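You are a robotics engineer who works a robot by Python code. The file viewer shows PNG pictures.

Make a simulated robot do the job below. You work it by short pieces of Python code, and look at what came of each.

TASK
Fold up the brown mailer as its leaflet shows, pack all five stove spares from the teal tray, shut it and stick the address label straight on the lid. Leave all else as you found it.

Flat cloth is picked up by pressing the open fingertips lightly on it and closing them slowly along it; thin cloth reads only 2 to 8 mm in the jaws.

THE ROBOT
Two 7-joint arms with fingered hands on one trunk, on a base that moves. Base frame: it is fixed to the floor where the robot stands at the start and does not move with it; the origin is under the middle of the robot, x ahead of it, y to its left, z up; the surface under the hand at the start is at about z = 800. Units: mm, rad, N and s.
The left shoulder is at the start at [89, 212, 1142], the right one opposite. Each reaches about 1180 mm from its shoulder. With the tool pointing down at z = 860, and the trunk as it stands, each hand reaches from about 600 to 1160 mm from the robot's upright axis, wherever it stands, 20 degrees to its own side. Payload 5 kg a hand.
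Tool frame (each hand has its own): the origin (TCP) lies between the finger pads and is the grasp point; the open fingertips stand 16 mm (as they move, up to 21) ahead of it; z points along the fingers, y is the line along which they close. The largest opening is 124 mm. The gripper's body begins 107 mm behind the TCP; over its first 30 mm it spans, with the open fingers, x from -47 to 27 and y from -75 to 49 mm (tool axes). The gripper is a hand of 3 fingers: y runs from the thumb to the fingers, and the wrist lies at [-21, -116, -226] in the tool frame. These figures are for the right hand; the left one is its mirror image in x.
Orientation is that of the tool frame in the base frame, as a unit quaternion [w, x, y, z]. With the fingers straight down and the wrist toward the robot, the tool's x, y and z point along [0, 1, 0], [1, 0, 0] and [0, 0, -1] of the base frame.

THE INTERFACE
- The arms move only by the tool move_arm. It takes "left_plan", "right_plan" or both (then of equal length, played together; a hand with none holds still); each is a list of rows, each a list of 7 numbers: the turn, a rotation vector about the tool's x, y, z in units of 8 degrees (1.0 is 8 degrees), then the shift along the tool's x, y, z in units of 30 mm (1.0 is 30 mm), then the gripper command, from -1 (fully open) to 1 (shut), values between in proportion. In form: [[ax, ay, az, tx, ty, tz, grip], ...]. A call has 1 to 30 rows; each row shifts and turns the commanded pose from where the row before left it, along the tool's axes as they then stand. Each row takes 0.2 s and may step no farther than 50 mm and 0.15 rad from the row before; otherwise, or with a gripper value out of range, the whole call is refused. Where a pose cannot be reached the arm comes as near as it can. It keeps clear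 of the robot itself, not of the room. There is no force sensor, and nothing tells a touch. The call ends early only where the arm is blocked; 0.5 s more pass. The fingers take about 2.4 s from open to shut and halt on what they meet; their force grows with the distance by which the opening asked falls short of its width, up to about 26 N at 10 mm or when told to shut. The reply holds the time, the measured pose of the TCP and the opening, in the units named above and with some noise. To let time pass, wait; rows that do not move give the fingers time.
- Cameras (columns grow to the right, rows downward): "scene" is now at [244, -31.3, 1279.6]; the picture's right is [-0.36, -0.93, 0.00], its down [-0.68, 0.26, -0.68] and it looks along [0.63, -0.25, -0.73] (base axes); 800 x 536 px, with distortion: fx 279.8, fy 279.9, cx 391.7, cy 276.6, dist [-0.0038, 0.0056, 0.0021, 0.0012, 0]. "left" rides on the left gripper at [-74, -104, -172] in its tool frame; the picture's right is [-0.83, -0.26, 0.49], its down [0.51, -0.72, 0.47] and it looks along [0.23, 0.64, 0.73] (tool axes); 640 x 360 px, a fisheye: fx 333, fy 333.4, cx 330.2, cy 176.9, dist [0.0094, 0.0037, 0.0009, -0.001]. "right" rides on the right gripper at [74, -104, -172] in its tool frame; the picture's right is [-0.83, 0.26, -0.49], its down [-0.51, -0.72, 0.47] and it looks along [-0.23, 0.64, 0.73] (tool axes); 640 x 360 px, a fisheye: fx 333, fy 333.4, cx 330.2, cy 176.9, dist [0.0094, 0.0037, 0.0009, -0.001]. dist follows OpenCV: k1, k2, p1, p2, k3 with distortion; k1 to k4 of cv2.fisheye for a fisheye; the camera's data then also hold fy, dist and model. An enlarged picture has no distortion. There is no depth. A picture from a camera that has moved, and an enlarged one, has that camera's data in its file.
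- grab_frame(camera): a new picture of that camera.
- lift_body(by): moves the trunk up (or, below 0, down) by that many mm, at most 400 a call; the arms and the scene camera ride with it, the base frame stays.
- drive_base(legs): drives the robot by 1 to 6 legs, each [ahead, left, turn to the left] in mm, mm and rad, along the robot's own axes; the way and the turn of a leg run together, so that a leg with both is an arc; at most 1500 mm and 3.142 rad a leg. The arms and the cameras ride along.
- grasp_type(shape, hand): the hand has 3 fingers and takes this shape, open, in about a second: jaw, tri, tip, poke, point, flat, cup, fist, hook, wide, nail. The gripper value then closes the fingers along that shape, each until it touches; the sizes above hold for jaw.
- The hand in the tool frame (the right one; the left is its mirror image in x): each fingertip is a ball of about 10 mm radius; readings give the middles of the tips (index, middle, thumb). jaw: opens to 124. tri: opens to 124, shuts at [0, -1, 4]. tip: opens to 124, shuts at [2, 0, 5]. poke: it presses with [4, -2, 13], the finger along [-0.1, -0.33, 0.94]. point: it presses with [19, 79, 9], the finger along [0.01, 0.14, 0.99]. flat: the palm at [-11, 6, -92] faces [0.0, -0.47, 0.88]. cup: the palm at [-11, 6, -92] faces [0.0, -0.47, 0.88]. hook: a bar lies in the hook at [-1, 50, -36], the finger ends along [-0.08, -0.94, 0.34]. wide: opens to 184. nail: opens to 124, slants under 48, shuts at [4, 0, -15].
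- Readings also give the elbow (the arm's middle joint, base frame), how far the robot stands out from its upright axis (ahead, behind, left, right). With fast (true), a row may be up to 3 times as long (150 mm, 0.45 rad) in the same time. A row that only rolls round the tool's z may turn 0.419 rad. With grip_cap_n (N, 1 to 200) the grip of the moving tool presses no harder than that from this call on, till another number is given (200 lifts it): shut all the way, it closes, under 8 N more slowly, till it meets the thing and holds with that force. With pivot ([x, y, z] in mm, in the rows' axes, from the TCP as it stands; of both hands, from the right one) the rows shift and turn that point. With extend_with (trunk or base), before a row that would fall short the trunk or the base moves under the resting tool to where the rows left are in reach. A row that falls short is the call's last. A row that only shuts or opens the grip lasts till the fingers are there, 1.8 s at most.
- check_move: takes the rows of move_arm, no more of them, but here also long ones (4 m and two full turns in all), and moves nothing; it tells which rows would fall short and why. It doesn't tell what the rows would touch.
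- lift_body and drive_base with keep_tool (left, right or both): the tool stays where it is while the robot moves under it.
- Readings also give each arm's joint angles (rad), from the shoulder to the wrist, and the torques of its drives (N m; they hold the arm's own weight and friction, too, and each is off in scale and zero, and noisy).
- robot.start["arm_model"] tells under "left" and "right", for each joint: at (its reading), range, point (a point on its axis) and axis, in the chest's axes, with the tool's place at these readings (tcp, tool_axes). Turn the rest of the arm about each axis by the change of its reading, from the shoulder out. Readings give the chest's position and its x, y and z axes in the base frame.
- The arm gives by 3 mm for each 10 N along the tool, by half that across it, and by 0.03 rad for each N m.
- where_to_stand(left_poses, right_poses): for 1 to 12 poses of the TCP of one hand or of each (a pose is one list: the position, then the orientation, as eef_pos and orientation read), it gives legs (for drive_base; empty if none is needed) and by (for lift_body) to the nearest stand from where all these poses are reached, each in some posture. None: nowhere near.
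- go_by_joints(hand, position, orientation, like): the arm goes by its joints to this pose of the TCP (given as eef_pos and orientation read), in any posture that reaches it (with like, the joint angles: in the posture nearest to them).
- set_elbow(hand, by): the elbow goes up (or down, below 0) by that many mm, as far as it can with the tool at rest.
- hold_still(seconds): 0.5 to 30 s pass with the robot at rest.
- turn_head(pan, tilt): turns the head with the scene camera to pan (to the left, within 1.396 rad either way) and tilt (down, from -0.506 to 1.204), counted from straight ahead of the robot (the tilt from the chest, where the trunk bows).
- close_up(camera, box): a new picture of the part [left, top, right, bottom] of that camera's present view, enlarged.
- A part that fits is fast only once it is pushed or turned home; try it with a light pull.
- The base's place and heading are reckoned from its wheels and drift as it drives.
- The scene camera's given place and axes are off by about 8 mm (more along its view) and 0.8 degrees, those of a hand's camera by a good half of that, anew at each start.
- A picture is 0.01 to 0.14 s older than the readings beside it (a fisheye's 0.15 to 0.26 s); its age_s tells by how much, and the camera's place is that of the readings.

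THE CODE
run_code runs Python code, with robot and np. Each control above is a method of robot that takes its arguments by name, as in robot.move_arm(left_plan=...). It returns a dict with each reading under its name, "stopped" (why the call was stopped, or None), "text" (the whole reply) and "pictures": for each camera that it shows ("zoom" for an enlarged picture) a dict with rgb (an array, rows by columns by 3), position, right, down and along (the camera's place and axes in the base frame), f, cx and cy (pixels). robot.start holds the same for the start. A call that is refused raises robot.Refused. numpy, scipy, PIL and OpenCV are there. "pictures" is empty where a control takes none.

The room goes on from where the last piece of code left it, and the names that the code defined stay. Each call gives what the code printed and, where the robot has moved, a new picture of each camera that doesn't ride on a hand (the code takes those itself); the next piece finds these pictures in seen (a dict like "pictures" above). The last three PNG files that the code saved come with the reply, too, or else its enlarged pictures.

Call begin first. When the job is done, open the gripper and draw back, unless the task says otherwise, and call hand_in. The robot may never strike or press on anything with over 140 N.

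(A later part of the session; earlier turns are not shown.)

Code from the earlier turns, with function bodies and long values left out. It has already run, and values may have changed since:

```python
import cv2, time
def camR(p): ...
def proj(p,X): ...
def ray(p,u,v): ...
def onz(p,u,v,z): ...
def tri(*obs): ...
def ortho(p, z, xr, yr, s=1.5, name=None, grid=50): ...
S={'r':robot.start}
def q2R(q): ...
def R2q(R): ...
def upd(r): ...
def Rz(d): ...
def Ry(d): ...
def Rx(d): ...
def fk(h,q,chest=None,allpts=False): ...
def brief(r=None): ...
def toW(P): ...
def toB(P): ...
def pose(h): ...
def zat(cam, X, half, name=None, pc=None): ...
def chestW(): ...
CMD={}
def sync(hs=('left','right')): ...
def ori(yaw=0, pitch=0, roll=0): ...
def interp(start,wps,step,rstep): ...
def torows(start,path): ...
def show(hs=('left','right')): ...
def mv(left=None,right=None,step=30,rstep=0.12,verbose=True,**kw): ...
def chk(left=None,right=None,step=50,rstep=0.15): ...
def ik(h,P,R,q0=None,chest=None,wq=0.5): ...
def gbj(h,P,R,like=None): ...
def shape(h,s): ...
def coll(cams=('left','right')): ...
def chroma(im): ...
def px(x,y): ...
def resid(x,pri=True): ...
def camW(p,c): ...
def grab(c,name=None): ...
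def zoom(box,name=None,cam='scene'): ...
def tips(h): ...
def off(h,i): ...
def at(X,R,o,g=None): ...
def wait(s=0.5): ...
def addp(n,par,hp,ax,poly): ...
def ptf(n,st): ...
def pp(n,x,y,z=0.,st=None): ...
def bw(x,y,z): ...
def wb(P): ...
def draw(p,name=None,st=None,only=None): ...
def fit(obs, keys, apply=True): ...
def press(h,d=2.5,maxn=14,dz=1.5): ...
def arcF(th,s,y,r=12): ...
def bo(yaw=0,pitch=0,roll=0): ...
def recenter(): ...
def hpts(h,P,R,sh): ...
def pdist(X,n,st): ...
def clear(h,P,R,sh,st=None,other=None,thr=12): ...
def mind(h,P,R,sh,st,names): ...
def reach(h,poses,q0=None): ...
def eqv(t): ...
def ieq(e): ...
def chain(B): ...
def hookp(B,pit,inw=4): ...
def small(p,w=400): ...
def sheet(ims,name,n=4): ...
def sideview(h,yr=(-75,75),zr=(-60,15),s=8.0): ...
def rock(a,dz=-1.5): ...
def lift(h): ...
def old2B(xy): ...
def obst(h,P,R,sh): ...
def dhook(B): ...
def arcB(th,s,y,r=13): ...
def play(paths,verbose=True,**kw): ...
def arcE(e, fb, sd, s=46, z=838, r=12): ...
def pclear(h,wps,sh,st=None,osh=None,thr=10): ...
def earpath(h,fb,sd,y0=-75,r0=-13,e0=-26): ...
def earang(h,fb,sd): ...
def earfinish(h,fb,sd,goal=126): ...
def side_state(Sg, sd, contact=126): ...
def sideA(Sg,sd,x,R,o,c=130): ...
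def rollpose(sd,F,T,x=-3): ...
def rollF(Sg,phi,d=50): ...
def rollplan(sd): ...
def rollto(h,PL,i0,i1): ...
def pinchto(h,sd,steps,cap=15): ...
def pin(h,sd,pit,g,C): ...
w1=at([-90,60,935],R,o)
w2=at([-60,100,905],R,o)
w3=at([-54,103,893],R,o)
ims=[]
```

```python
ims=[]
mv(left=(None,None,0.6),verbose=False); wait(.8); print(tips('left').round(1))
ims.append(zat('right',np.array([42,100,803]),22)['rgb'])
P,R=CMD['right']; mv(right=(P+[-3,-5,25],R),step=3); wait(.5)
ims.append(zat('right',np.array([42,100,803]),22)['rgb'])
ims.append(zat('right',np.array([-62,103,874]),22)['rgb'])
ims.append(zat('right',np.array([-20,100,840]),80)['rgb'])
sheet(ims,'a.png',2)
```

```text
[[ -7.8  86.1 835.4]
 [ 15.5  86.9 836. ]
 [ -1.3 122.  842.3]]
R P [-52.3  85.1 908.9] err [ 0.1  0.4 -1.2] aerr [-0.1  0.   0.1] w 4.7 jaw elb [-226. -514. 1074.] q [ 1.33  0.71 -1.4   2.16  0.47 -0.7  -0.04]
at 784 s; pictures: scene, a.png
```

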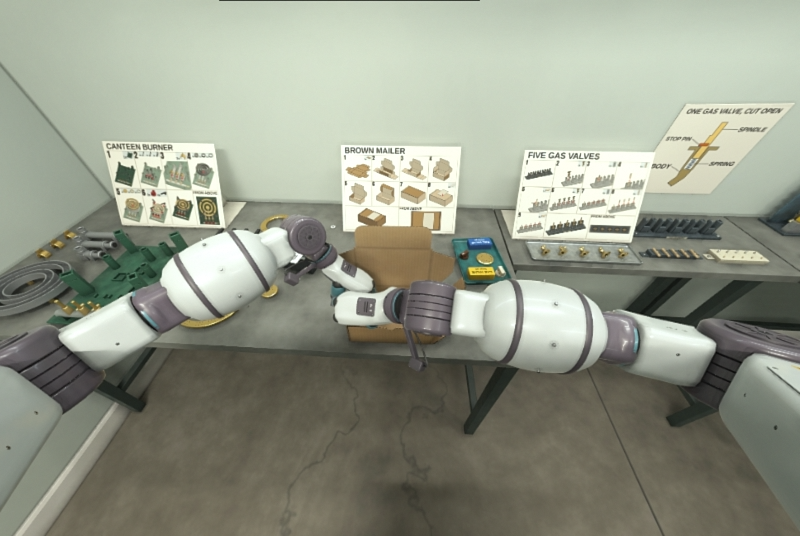

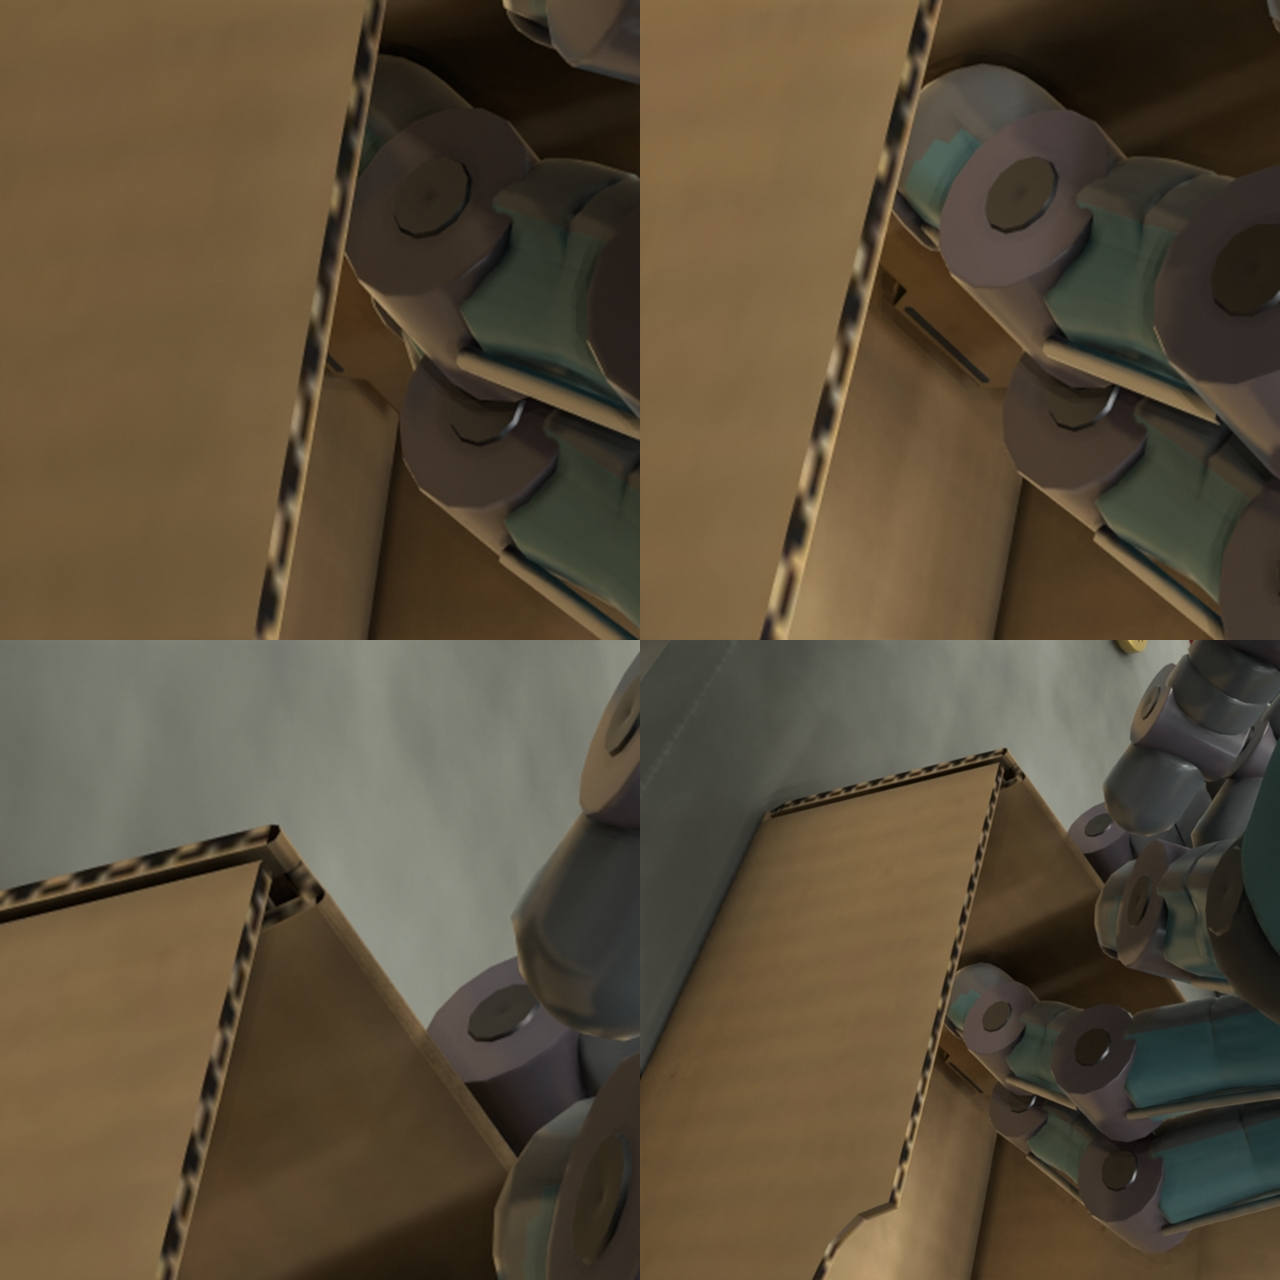

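```python
R=ori(68,10,0)
w1=(np.array([-80,40,940.]),ori(85,15,-35),None); w2=(np.array([-70,-20,930.]),ori(75,5,0),None)
pclear('right',[w1,w2],'shut',osh=0.6)
mv(right=[w1,w2],step=20); wait(.5)
pb=zat('right',np.array([-35,100,806]),30,'b.png')
pc=zat('right',np.array([0,100,830]),90,'c.png')
pa=zat('scene',np.array([0,70,840]),100,'a.png')
```

```text
other:i0/m2:8@[-58.  76. 916.] | table/i2:98@[-58.  76. 916.]
R P [-68.8 -19.4 929.7] err [ 1.2  0.6 -0.3] aerr [ 0.3  0.2 -0.3] w 4.7 jaw elb [-231. -576. 1154.] q [ 1.51  0.87 -1.4   2.12  1.24 -0.83  0.  ]
at 787 s; pictures: scene, b.png, c.png, a.png
```

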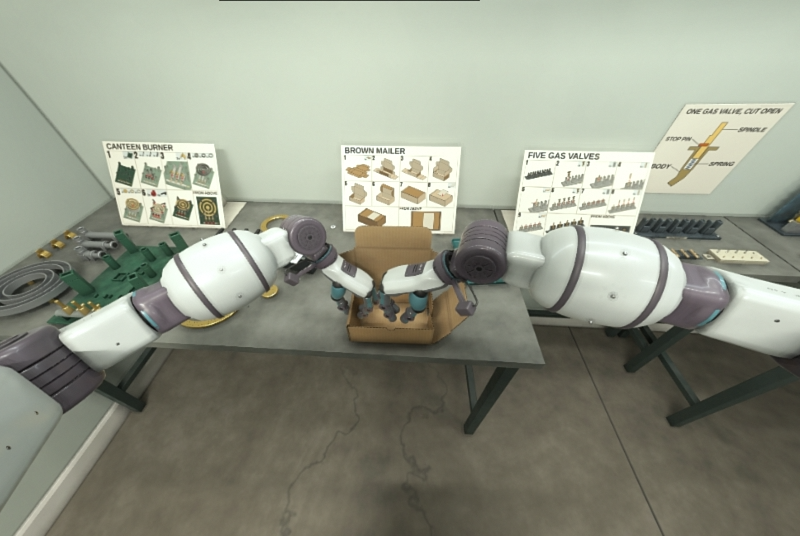

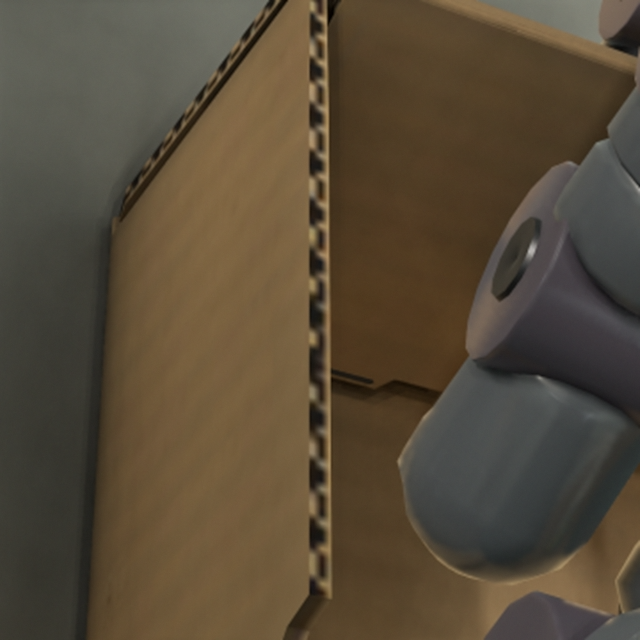

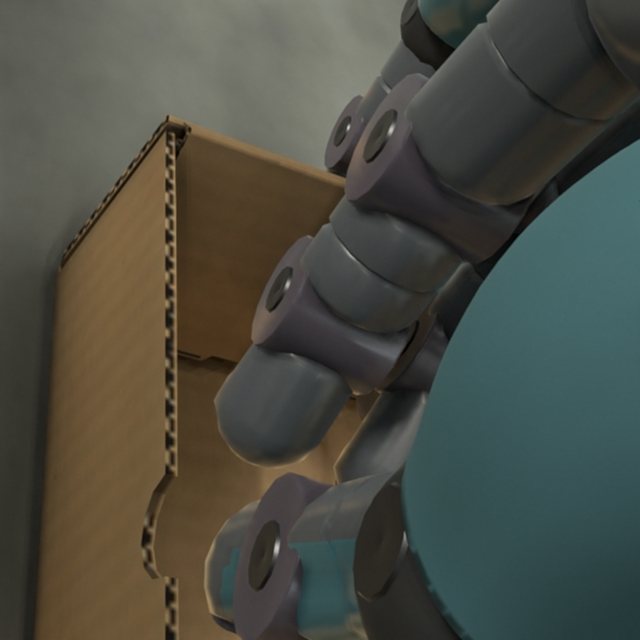

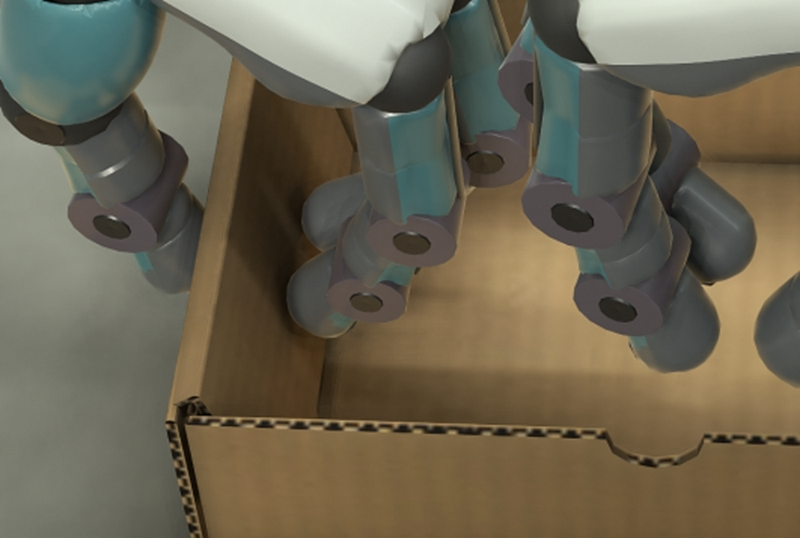

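```python
mv(right=(np.array([-45,-30,905.]),ori(80,0,8),0.3),step=15); wait(.5)
pb=zat('right',np.array([-30,92,804]),22,'b.png')
pc=grab('right','c.png')
pa=zat('scene',np.array([0,-170,880]),100,'a.png')
```

```text
R P [-44.2 -30.5 904.2] err [ 0.8 -0.5 -0.8] aerr [ 0.1 -0.2 -0.2] w 39.9 jaw elb [-209. -551. 1155.] q [ 1.54  0.81 -1.42  1.92  1.54 -0.92 -0.26]
at 788 s; pictures: scene, b.png, c.png, a.png
```

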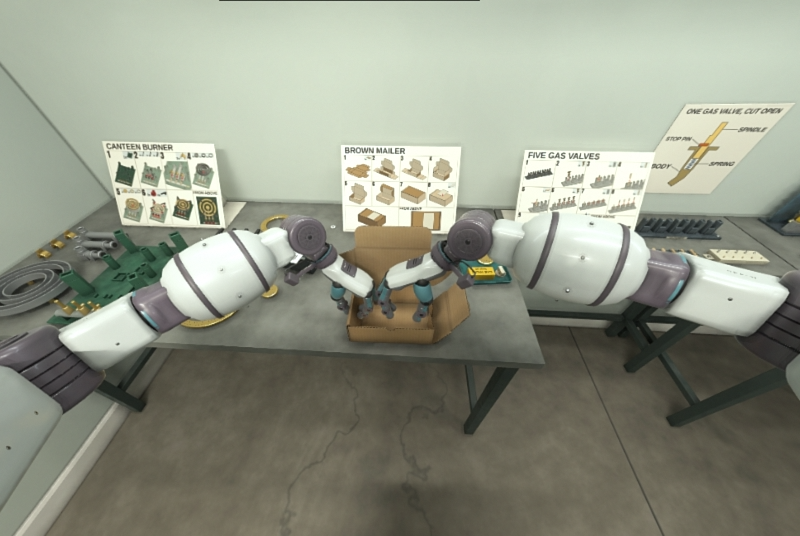

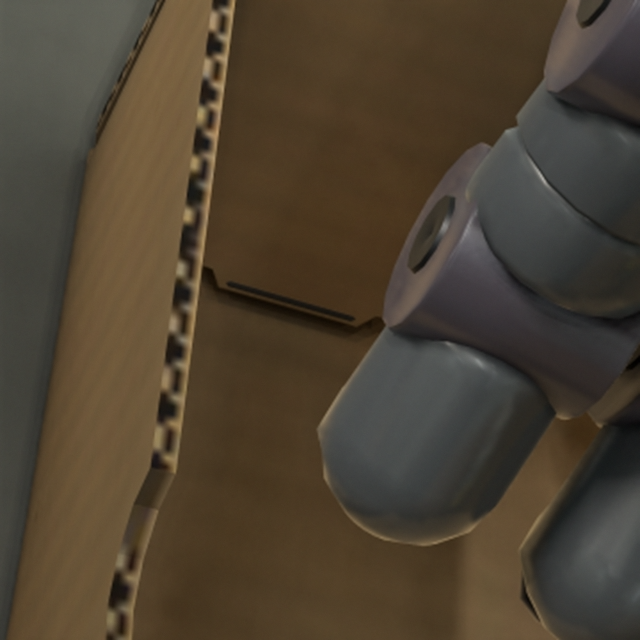

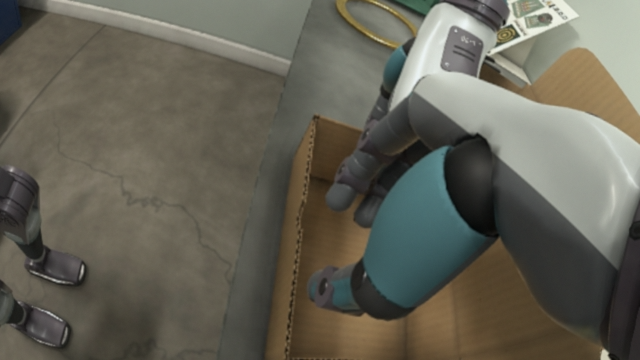

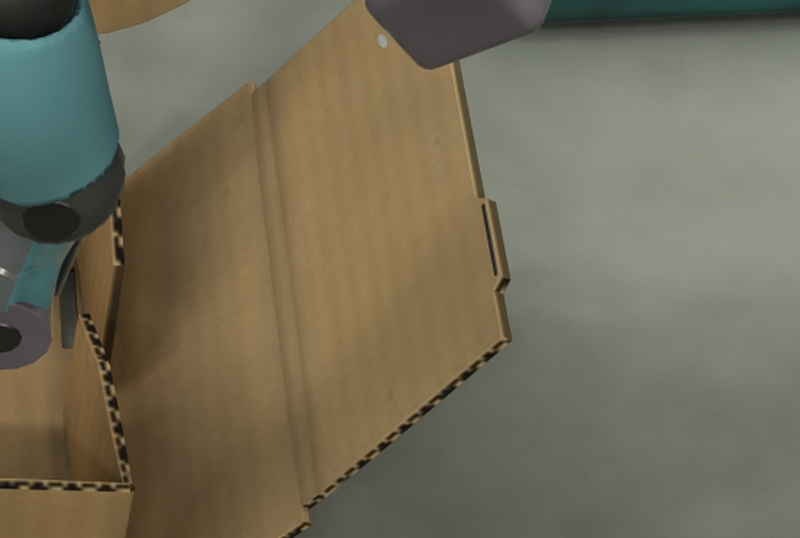

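```python
mv(left=(None,None,1.0),verbose=False,grip_cap_n=4); wait(2.0); print(tips('left').round(1),S['r']['left_gripper_width'])
pb=zat('right',np.array([-40,100,825]),40,'b.png')
pa=zat('scene',np.array([-60,90,850]),60,'a.png')
pc=zat('left',np.array([-60,105,860]),40,'c.png')
```

```text
[[ -8.3  85.4 835. ]
 [ 14.5  86.7 835.5]
 [ -0.3 125.2 840.8]] 21.8
at 791 s; pictures: scene, b.png, a.png, c.png
```

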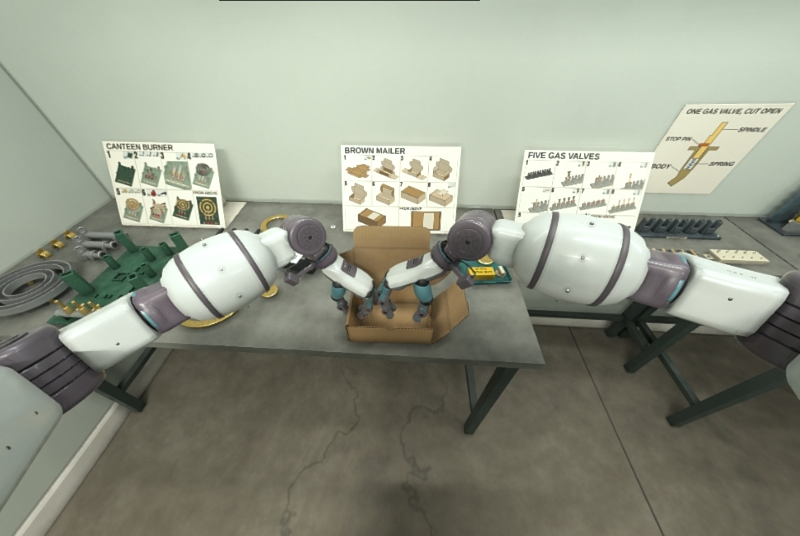

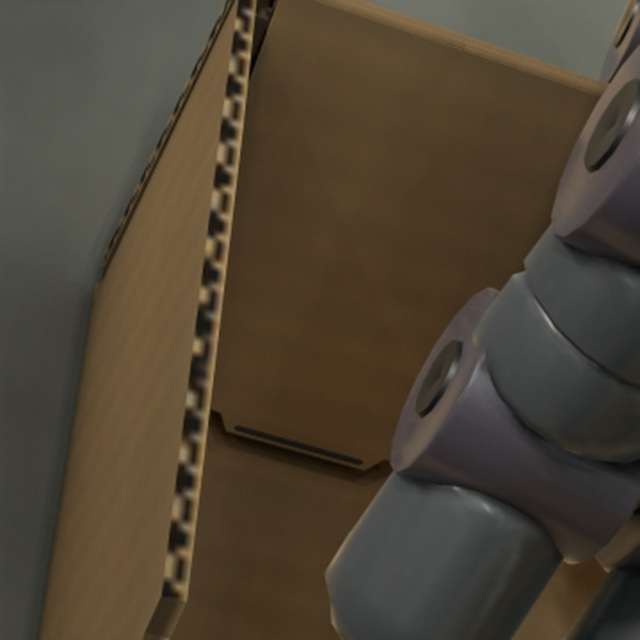

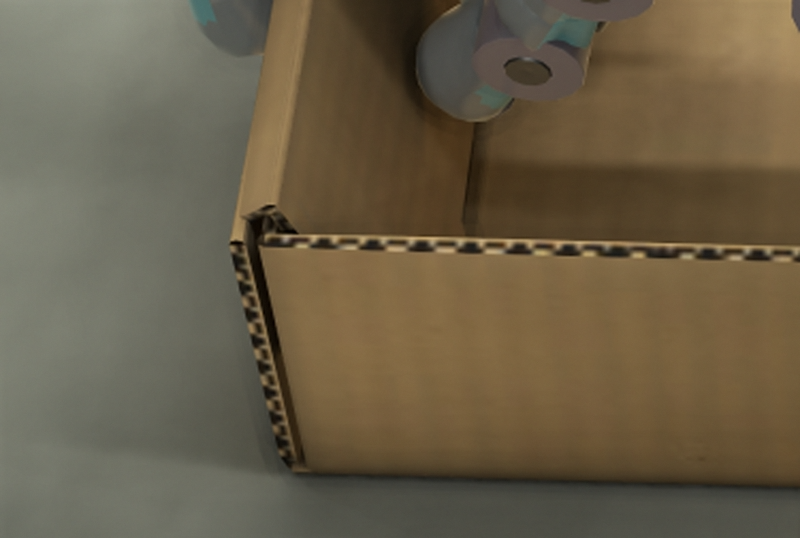

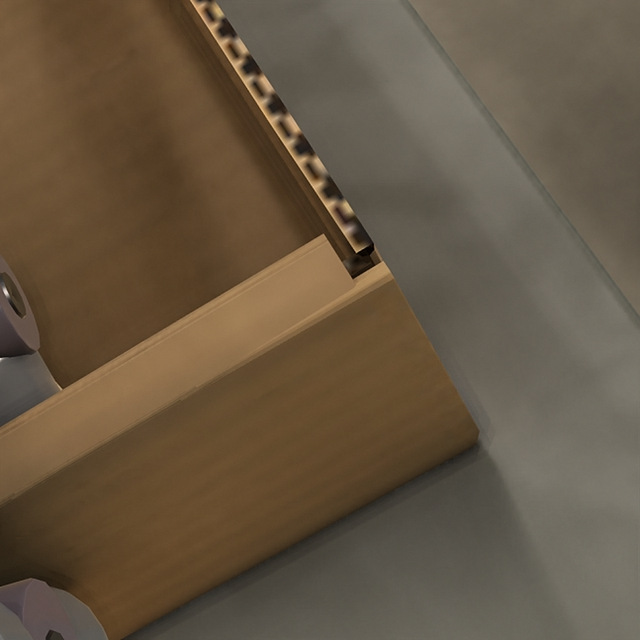

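```python
P,R=CMD['left']
mv(left=(P+[0,0,-8],R,1.0),step=1.0,verbose=False,grip_cap_n=8); wait(1.5); print(tips('left').round(1),S['r']['left_gripper_width'],(pose('left')[0]-CMD['left'][0]).round(1))
pb=zat('right',np.array([-40,100,825]),40,'b.png')
pa=zat('scene',np.array([-60,90,850]),60,'a.png')
pc=zat('left',np.array([-60,105,860]),40,'c.png')
```

```text
[[ -8.5  92.3 829.7]
 [ 15.8  93.9 831. ]
 [ -0.9 119.4 835.3]] 14.6 [-2.2  0.5  0.7]
at 795 s; pictures: scene, b.png, a.png, c.png
```

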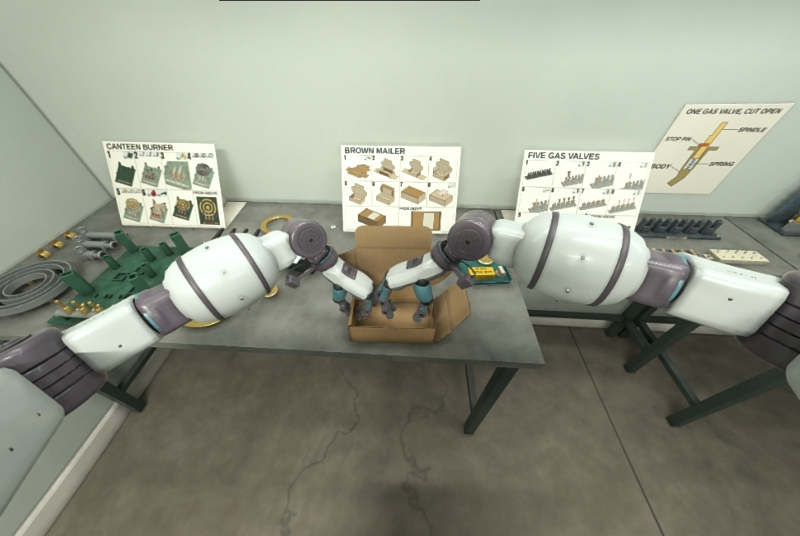

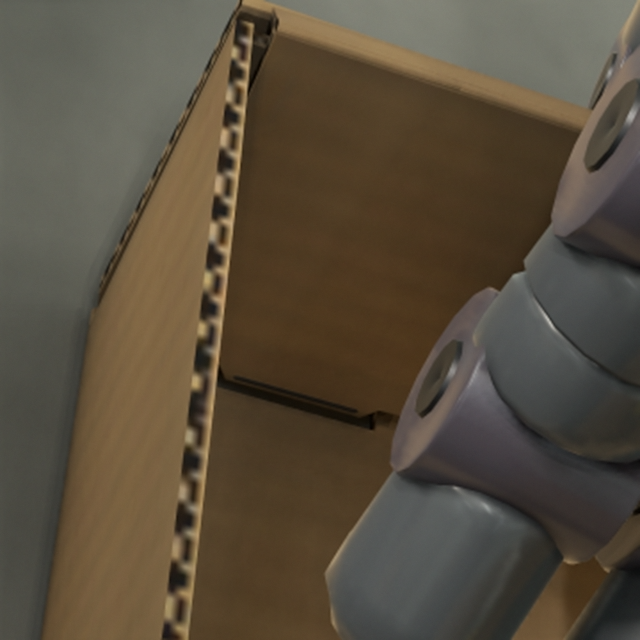

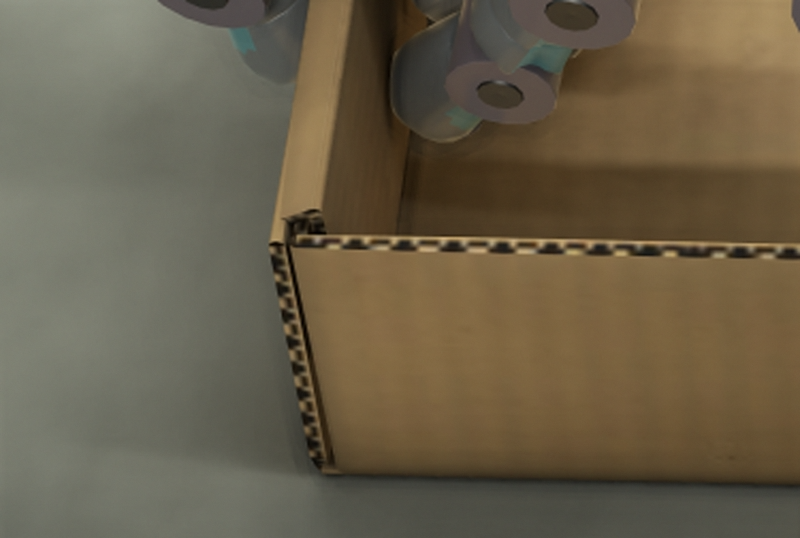

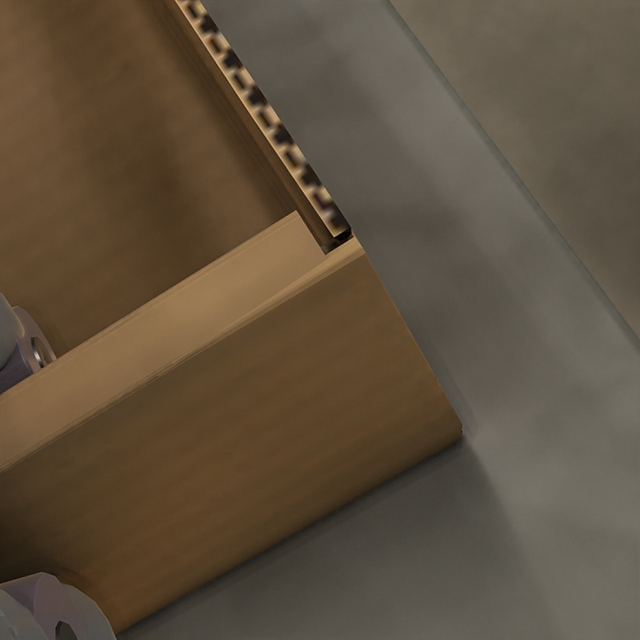

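```python
print(tri((pa,321,208),(pb,275,22),(pc,297,212)))
print('outer',tri((pa,272,243),(pb,241,3),(pc,362,247)))
print('bottom',tri((pa,312,468),(pb,96,303),(pc,461,432)))
mv(right=(np.array([-70,-20,935.]),ori(80,5,0),0.92),step=15)
R=ori(85,15,-35); o=np.array([8.4,11.9,5.3])
w1=at([-85,60,935],R,o); w2=at([-60,98,905],R,o); w3=at([-54,102.5,890],R,o)
pclear('right',[w1,w2,w3],'shut',osh='shut')
```

```text
(array([-66.84,  99.68, 876.49]), array([1.4, 0.9, 0.8]))
outer (array([-71.08, 106.41, 872.13]), array([0.6, 0.3, 0.5]))
bottom (array([-70.42, 107.17, 804.  ]), array([0.3, 0.4, 0.1]))
R P [-70.1 -19.7 933.2] err [-0.1  0.3 -1.8] aerr [-0.2 -0.2  0.1] w 5.5 jaw elb [-228. -572. 1165.] q [ 1.53  0.87 -1.4   2.09  1.35 -0.84 -0.14]
Il/i2:6@[-49.  89. 896.] | Ul/i2:6@[-49.  89. 896.] | other:i0/m2:7@[-49.  89. 896.] | table/i2:79@[-49.  89. 896.]
at 796 s; pictures: scene
```

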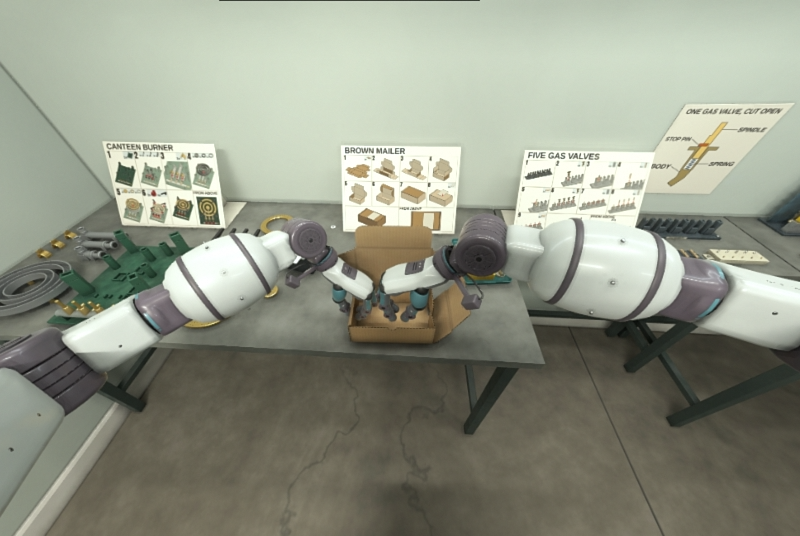

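```python
w3=at([-54,99.7,890],R,o)
mv(right=[w1,w2],step=20,verbose=False); mv(right=w3,step=5); wait(.5)
ims=[]; PP=[]
def snap():
    a=zat('right',np.array([-64,101,874]),15); b=zat('right',np.array([42,100,803]),15); PP.append((a,b))
    ims.append(np.vstack([a['rgb'][160:480,160:480],b['rgb'][160:480,160:480]]))
snap()
for i in range(7):
    P,R=CMD['right']; mv(right=(P-[0,0,2],R),verbose=False)
    e=pose('right')[0]-CMD['right'][0]
    print(CMD['right'][0].round(1),e.round(1),tips('right')[0].round(1),off('right',0), S['r']['left_gripper_width'])
    if i in(2,4,6) or e[2]>4: snap()
    if e[2]>4: break
sheet(ims,'a.png',4)
```

```text
R P [-50.5  85.6 894.3] err [-1.1 -0.7 -2.2] aerr [-0.1  0.   0.1] w 5.2 jaw elb [-227. -515. 1067.] q [ 1.31  0.7  -1.41  2.14  0.45 -0.68 -0.05]
[-49.4  86.4 894.5] [-1.  -1.5 -0.7] [-54.2  98.2 887.6] [ 7.6 11.9  5.5] 11.7
[-49.4  86.4 892.5] [ 1.  -0.1 -0.7] [-52.2  99.6 885.6] [ 7.6 11.9  5.5] 11.7
[-49.4  86.4 890.5] [0.6 0.  0.8] [-52.6  99.7 885.1] [ 7.6 11.9  5.5] 11.7
[-49.4  86.4 888.5] [-0.7  0.1  2.6] [-54.2 100.8 886.3] [ 7.1 13.2  4.5] 11.7
[-49.4  86.4 886.5] [-0.7  2.   4.9] [-54.9 102.2 885.2] [ 8.4 12.4  5.1] 11.7
at 803 s; pictures: scene, a.png
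```

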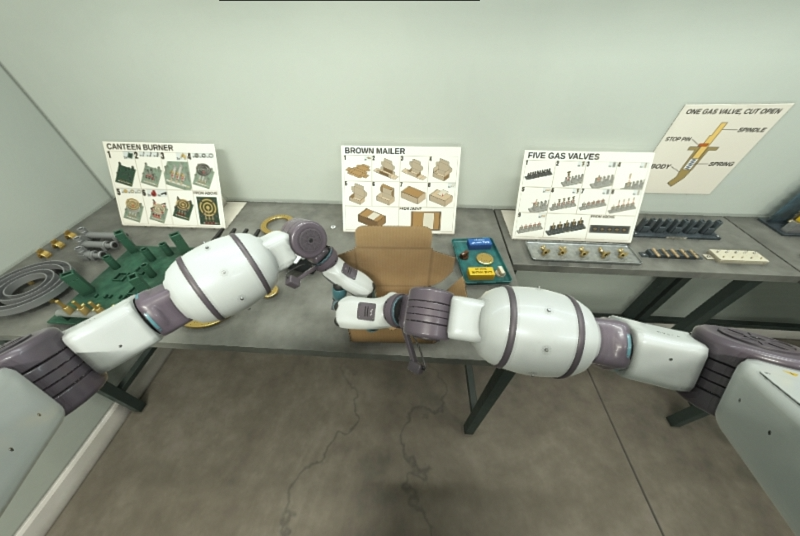

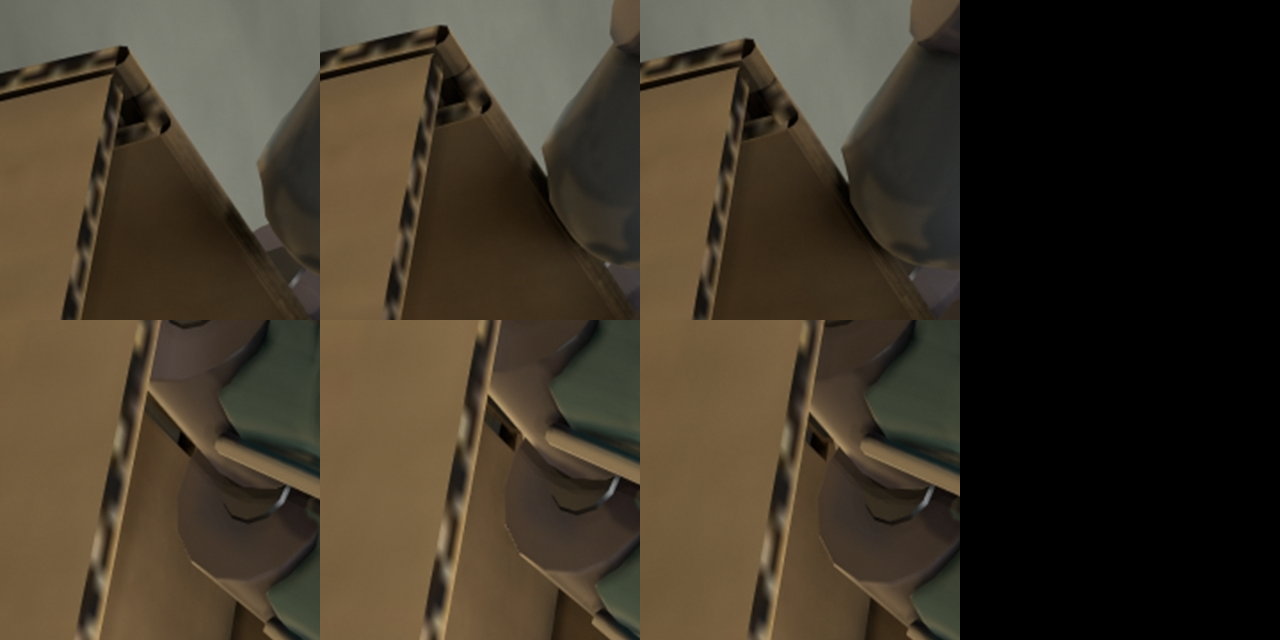

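```python
ims=[]; snap()
for cap in (6,4,2.5):
    mv(left=(None,None,1.0),verbose=False,grip_cap_n=cap); wait(1.0)
    e=pose('right')[0]-CMD['right'][0]
    print(cap,e.round(1),tips('right')[0].round(1), S['r']['left_gripper_width'],off('left',0),off('left',2))
    snap()
sheet(ims,'a.png',4)
```

```text
6 [-0.8  2.4  1.6] [-54.8 101.9 882.2] 10.0 [-8.4 14.2  4.6] [ -0.2 -12.5   3.2]
4 [-0.   1.8  1.9] [-54.  101.3 882.5] 8.4 [-8.  14.2  5.1] [  0.1 -12.9   2.6]
2.5 [-0.   1.8  2. ] [-54.8 101.2 881.9] 9.2 [-9.1 15.4  4.2] [  0.1 -12.9   2.6]
at 808 s; pictures: scene, a.png
```

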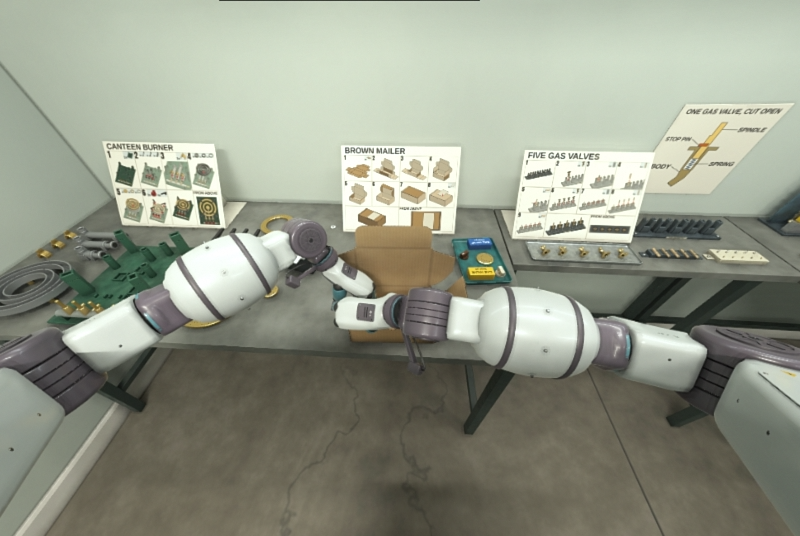

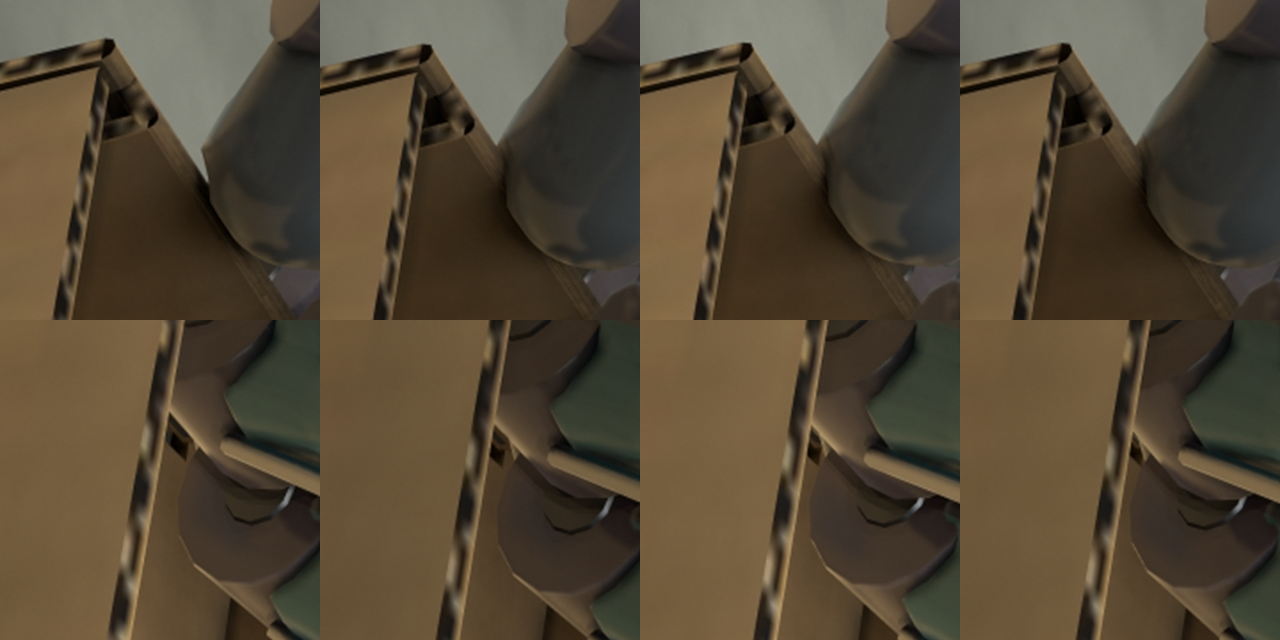

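```python
def crop(p,X,h=70,s=4):
    u,v=proj(p,np.array(X,float)); M=np.array([[s,0,-(u-h)*s],[0,s,-(v-h)*s]],float)
    return cv2.warpAffine(p['rgb'],M,(2*h*s,2*h*s),flags=cv2.INTER_CUBIC)
def br(im,g=0.6): return (255*(im/255.)**g).astype(np.uint8)
sel=[PP[0],PP[3],PP[4],PP[6]]
sheet([br(crop(a,[-67,103,874],55,3)) for a,b in sel]+[br(crop(b,[46,101,803],55,3)) for a,b in sel],'a.png',4)
print(len(PP))
```

```text
7
at 808 s; pictures: a.png
```

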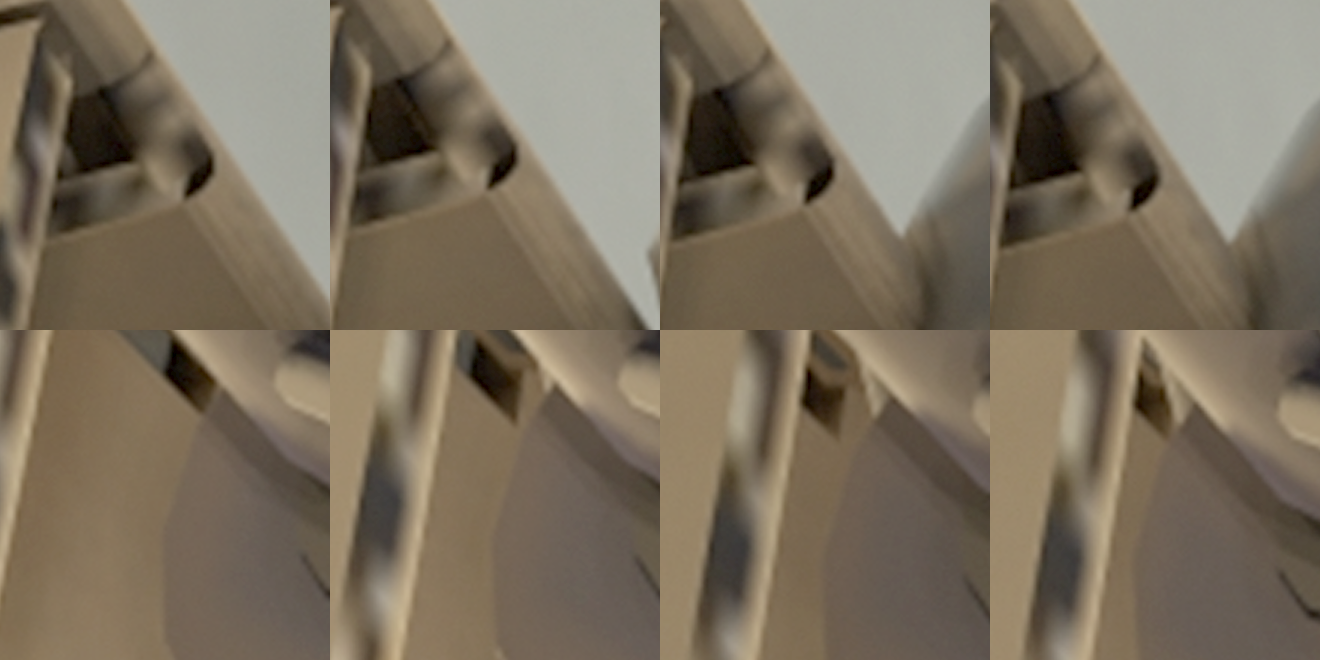

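```python
def uncrop(p,X,h,s,u,v):
    u0,v0=proj(p,np.array(X,float)); return u/s+u0-h,v/s+v0-h
def onx(p,u,v,x):
    d=ray(p,u,v); return p['position']+d*(x-p['position'][0])/d[0]
pts=[[(152,52),(100,88),(212,160),(186,200),(140,160),(50,240)],[(452-330,42),(400-330,78),(517-330,148),(490-330,188),(440-330,150),(355-330,222)],[(770-660,52),(722-660,88),(833-660,165),(806-660,205),(758-660,168),(675-660,238)],[(1100-990,58),(1055-990,90),(1158-990,172),(1130-990,212),(1085-990,172),(1003-990,248)]]
for (a,b),q in zip(sel,pts):
    print(a['position'].round(1),[onx(a,*uncrop(a,[-67,103,874],55,3,u,v),-66.8)[1:].round(1).tolist() for u,v in q])
```

```text
[-202.3  -46.7  964.8] [[108.5, 872.5], [107.4, 870.8], [103.0, 875.5], [101.5, 874.9], [103.7, 872.9], [101.0, 870.3]]
[-203.2  -46.3  957.9] [[109.2, 871.5], [108.1, 869.9], [103.8, 874.5], [102.3, 873.9], [104.4, 871.8], [102.1, 869.3]]
[-204.8  -46.3  956.9] [[108.8, 871.2], [107.7, 869.7], [103.1, 874.2], [101.7, 873.5], [103.7, 871.6], [101.5, 869.1]]
[-204.6  -46.   956.7] [[108.5, 871.2], [107.5, 869.8], [102.9, 874.0], [101.4, 873.3], [103.6, 871.5], [101.1, 869.1]]
at 808 s; pictures: none, as the robot has not moved
```

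```python
mv(left=(None,None,1.0),verbose=False,grip_cap_n=8)
P,R=CMD['right']; mv(right=(P+[-3,-5,22],R),step=5,verbose=False)
w1=(np.array([-80,40,945.]),ori(85,15,-35),None); w2=(np.array([-60,-120,960.]),ori(75,10,0),None); w3=(np.array([-10,-220,1000.]),ori(75,10,10),None)
pclear('right',[w1,w2,w3],'shut',osh='shut')
mv(right=[w1,w2,w3],step=25); wait(.5)
pa=zat('scene',np.array([30,0,850]),150,'a.png')
pb=grab('right','b.png')
```

```text
other:i0/m2:6@[-58.  73. 916.] | table/i2:98@[-58.  73. 916.]
R P [ -11.6 -218.4 1000.1] err [-1.6  1.6  0.1] aerr [ 0.1 -0.1 -0.1] w 5.3 jaw elb [-332. -671. 1225.] q [ 1.59  1.19 -1.33  1.91  2.04 -0.91 -0.68]
at 814 s; pictures: scene, a.png, b.png
```

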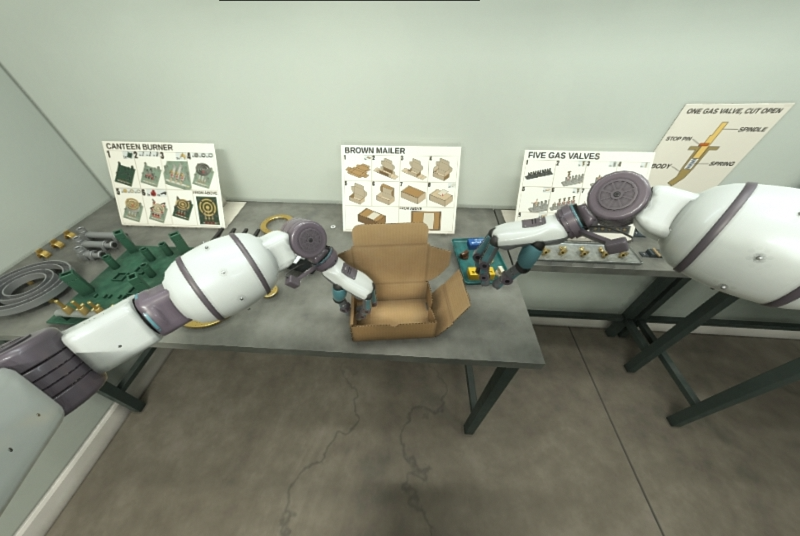

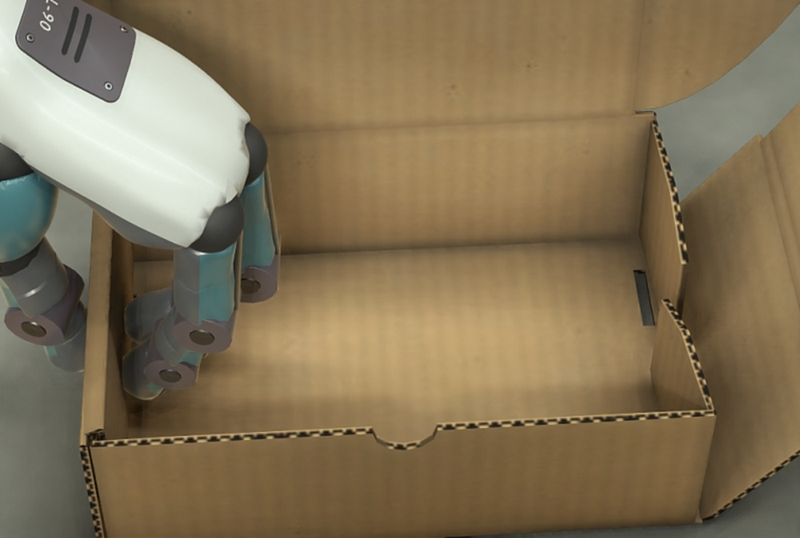

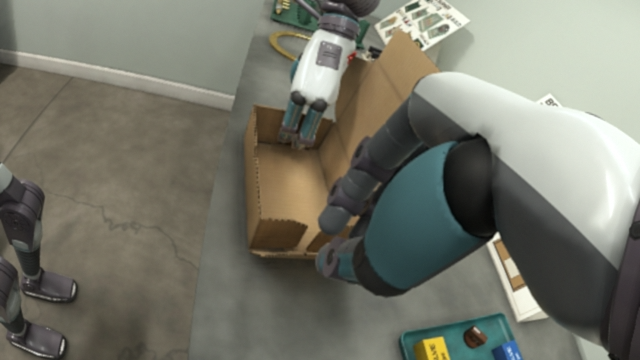

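```python
fit([(pa,714,411,'F',-136,-105.5),(pa,92,443,'F',-136,105.5),(pa,700,519,'base',-67.5,-105.5),(pa,654,113,'B',136,-105.5),(pa,635,272,'base',49,-99.5),(pa,643,327,'base',21,-99.5)],['x','y','yaw','F','B'])
draw(pa,'a.png')
pb=zat('right',bw(55,103,870),30,'b.png')
pc=zat('right',bw(0,103,840),80,'c.png')
```

```text
{'x': 12.9, 'y': 1.6, 'yaw': 8.0, 'F': 90.9, 'B': 86.3} res [0.98 0.4  1.65 0.41 0.75 0.33]
at 814 s; pictures: a.png, b.png, c.png
```

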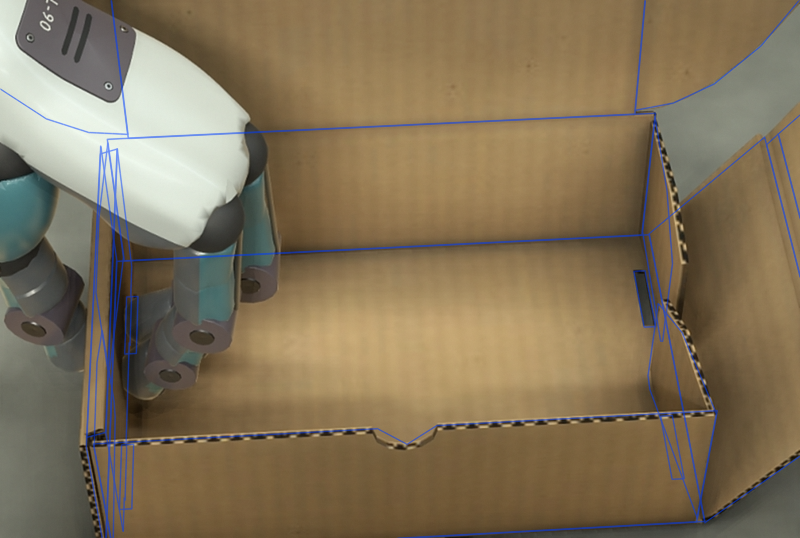

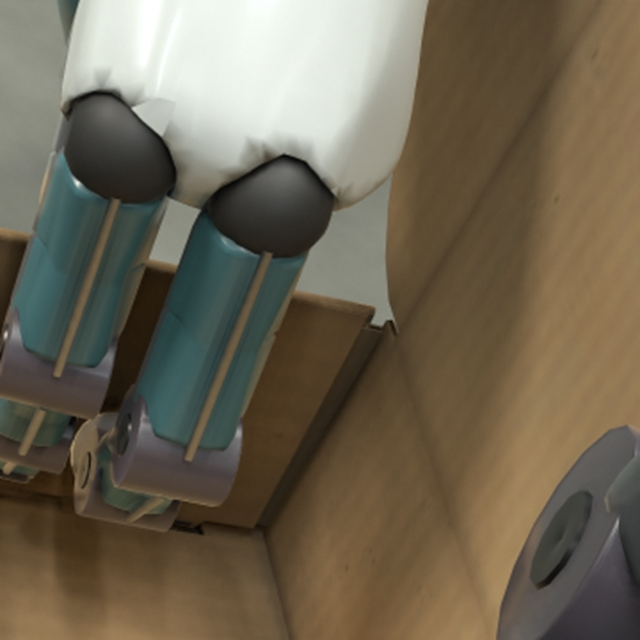

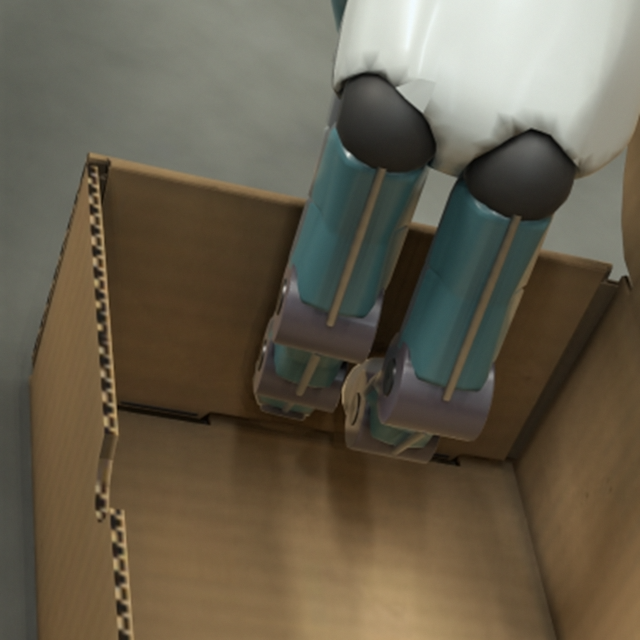

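```python
RB=ori(75+8,10,48); oB=np.array([6,5,5])
ws=[(np.array([130,-230,985.]),RB,None),(np.array([150,-120,915.]),RB,None),at(bw(115,40,862),RB,oB),at(arcB(84,56,55),RB,oB)]
pclear('right',ws,'shut',osh='shut')
reach('right',ws,S['r']['right_joint angles'])
chk(right=ws)
```

```text
B/i2:3@[ 97.  62. 855.] | T/cam:6@[ 97.  62. 855.] | lid/i2:7@[ 97.  62. 855.] | table/m2:31@[ 97.  62. 855.] | other:m1/i2:48@[ 97.  62. 855.]
[ 130. -230.  985.] e 0.0 [ 1.62  0.63 -1.28  0.81  2.38 -1.72 -0.8 ] elb [-158. -475. 1168.] wr [ 274. -402. 1104.]
[ 150. -120.  915.] e 0.0 [ 1.58  0.4  -1.28  0.6   2.32 -1.66 -0.86] elb [-129. -374. 1135.] wr [ 294. -292. 1034.]
[127.  51. 860.] e 0.0 [ 1.53  0.18 -1.28  0.55  2.28 -1.49 -0.83] elb [-126. -272. 1105.] wr [ 272. -121.  980.]
[ 97.  62. 855.] e 0.0 [ 1.49  0.27 -1.32  0.76  2.3  -1.39 -0.76] elb [-135. -313. 1091.] wr [ 241. -110.  974.]
every row is in reach
right fingertips at the last pose, as now bent (base frame): [[656.0, -275.0, 858.0], [673.0, -276.0, 840.0], [658.0, -300.0, 850.0]]
at 814 s; pictures: scene
```

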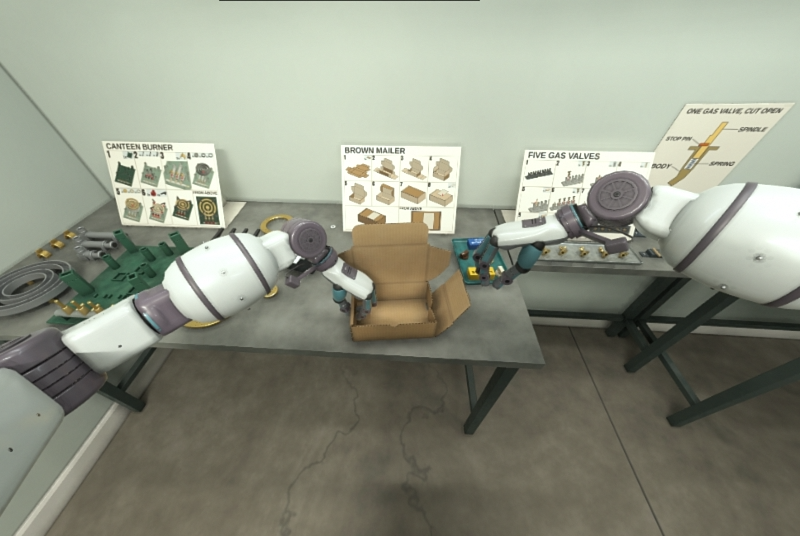

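```python
RB=ori(75+6,10,48); oB=np.array([8,12,5])
ws=[(np.array([130,-230,985.]),RB,None),(np.array([150,-120,915.]),RB,None),at(bw(115,30,862),RB,oB),at(arcB(83,56,40),RB,oB)]
mv(right=ws[:3],step=22,verbose=False); mv(right=ws[3],step=6)
mv(left=(None,None,1.0),verbose=False,grip_cap_n=6)
for th in (86,89,92):
    mv(right=at(arcB(th,56,40,11.5),RB,oB),step=2,verbose=False); print(th,wb(tips('right')[0]).round(1),off('right',0))
wait(.5)
pa=zat('scene',np.array([30,0,850]),150); draw(pa,'a.png')
```

```text
R P [100.1  40.  850.3] err [ 1.   0.2 -1.7] aerr [-0.   0.  -0.1] w 5.3 jaw elb [-134. -342. 1099.] q [ 1.5   0.32 -1.39  0.8   2.37 -1.34 -0.77]
86 [ 83.2  41.1 854.8] [ 9.1 11.6  4.9]
89 [ 80.9  39.1 856.1] [ 9.1 11.6  4.9]
92 [ 77.3  38.7 856.5] [ 9.1 11.6  4.9]
at 824 s; pictures: scene, a.png
```

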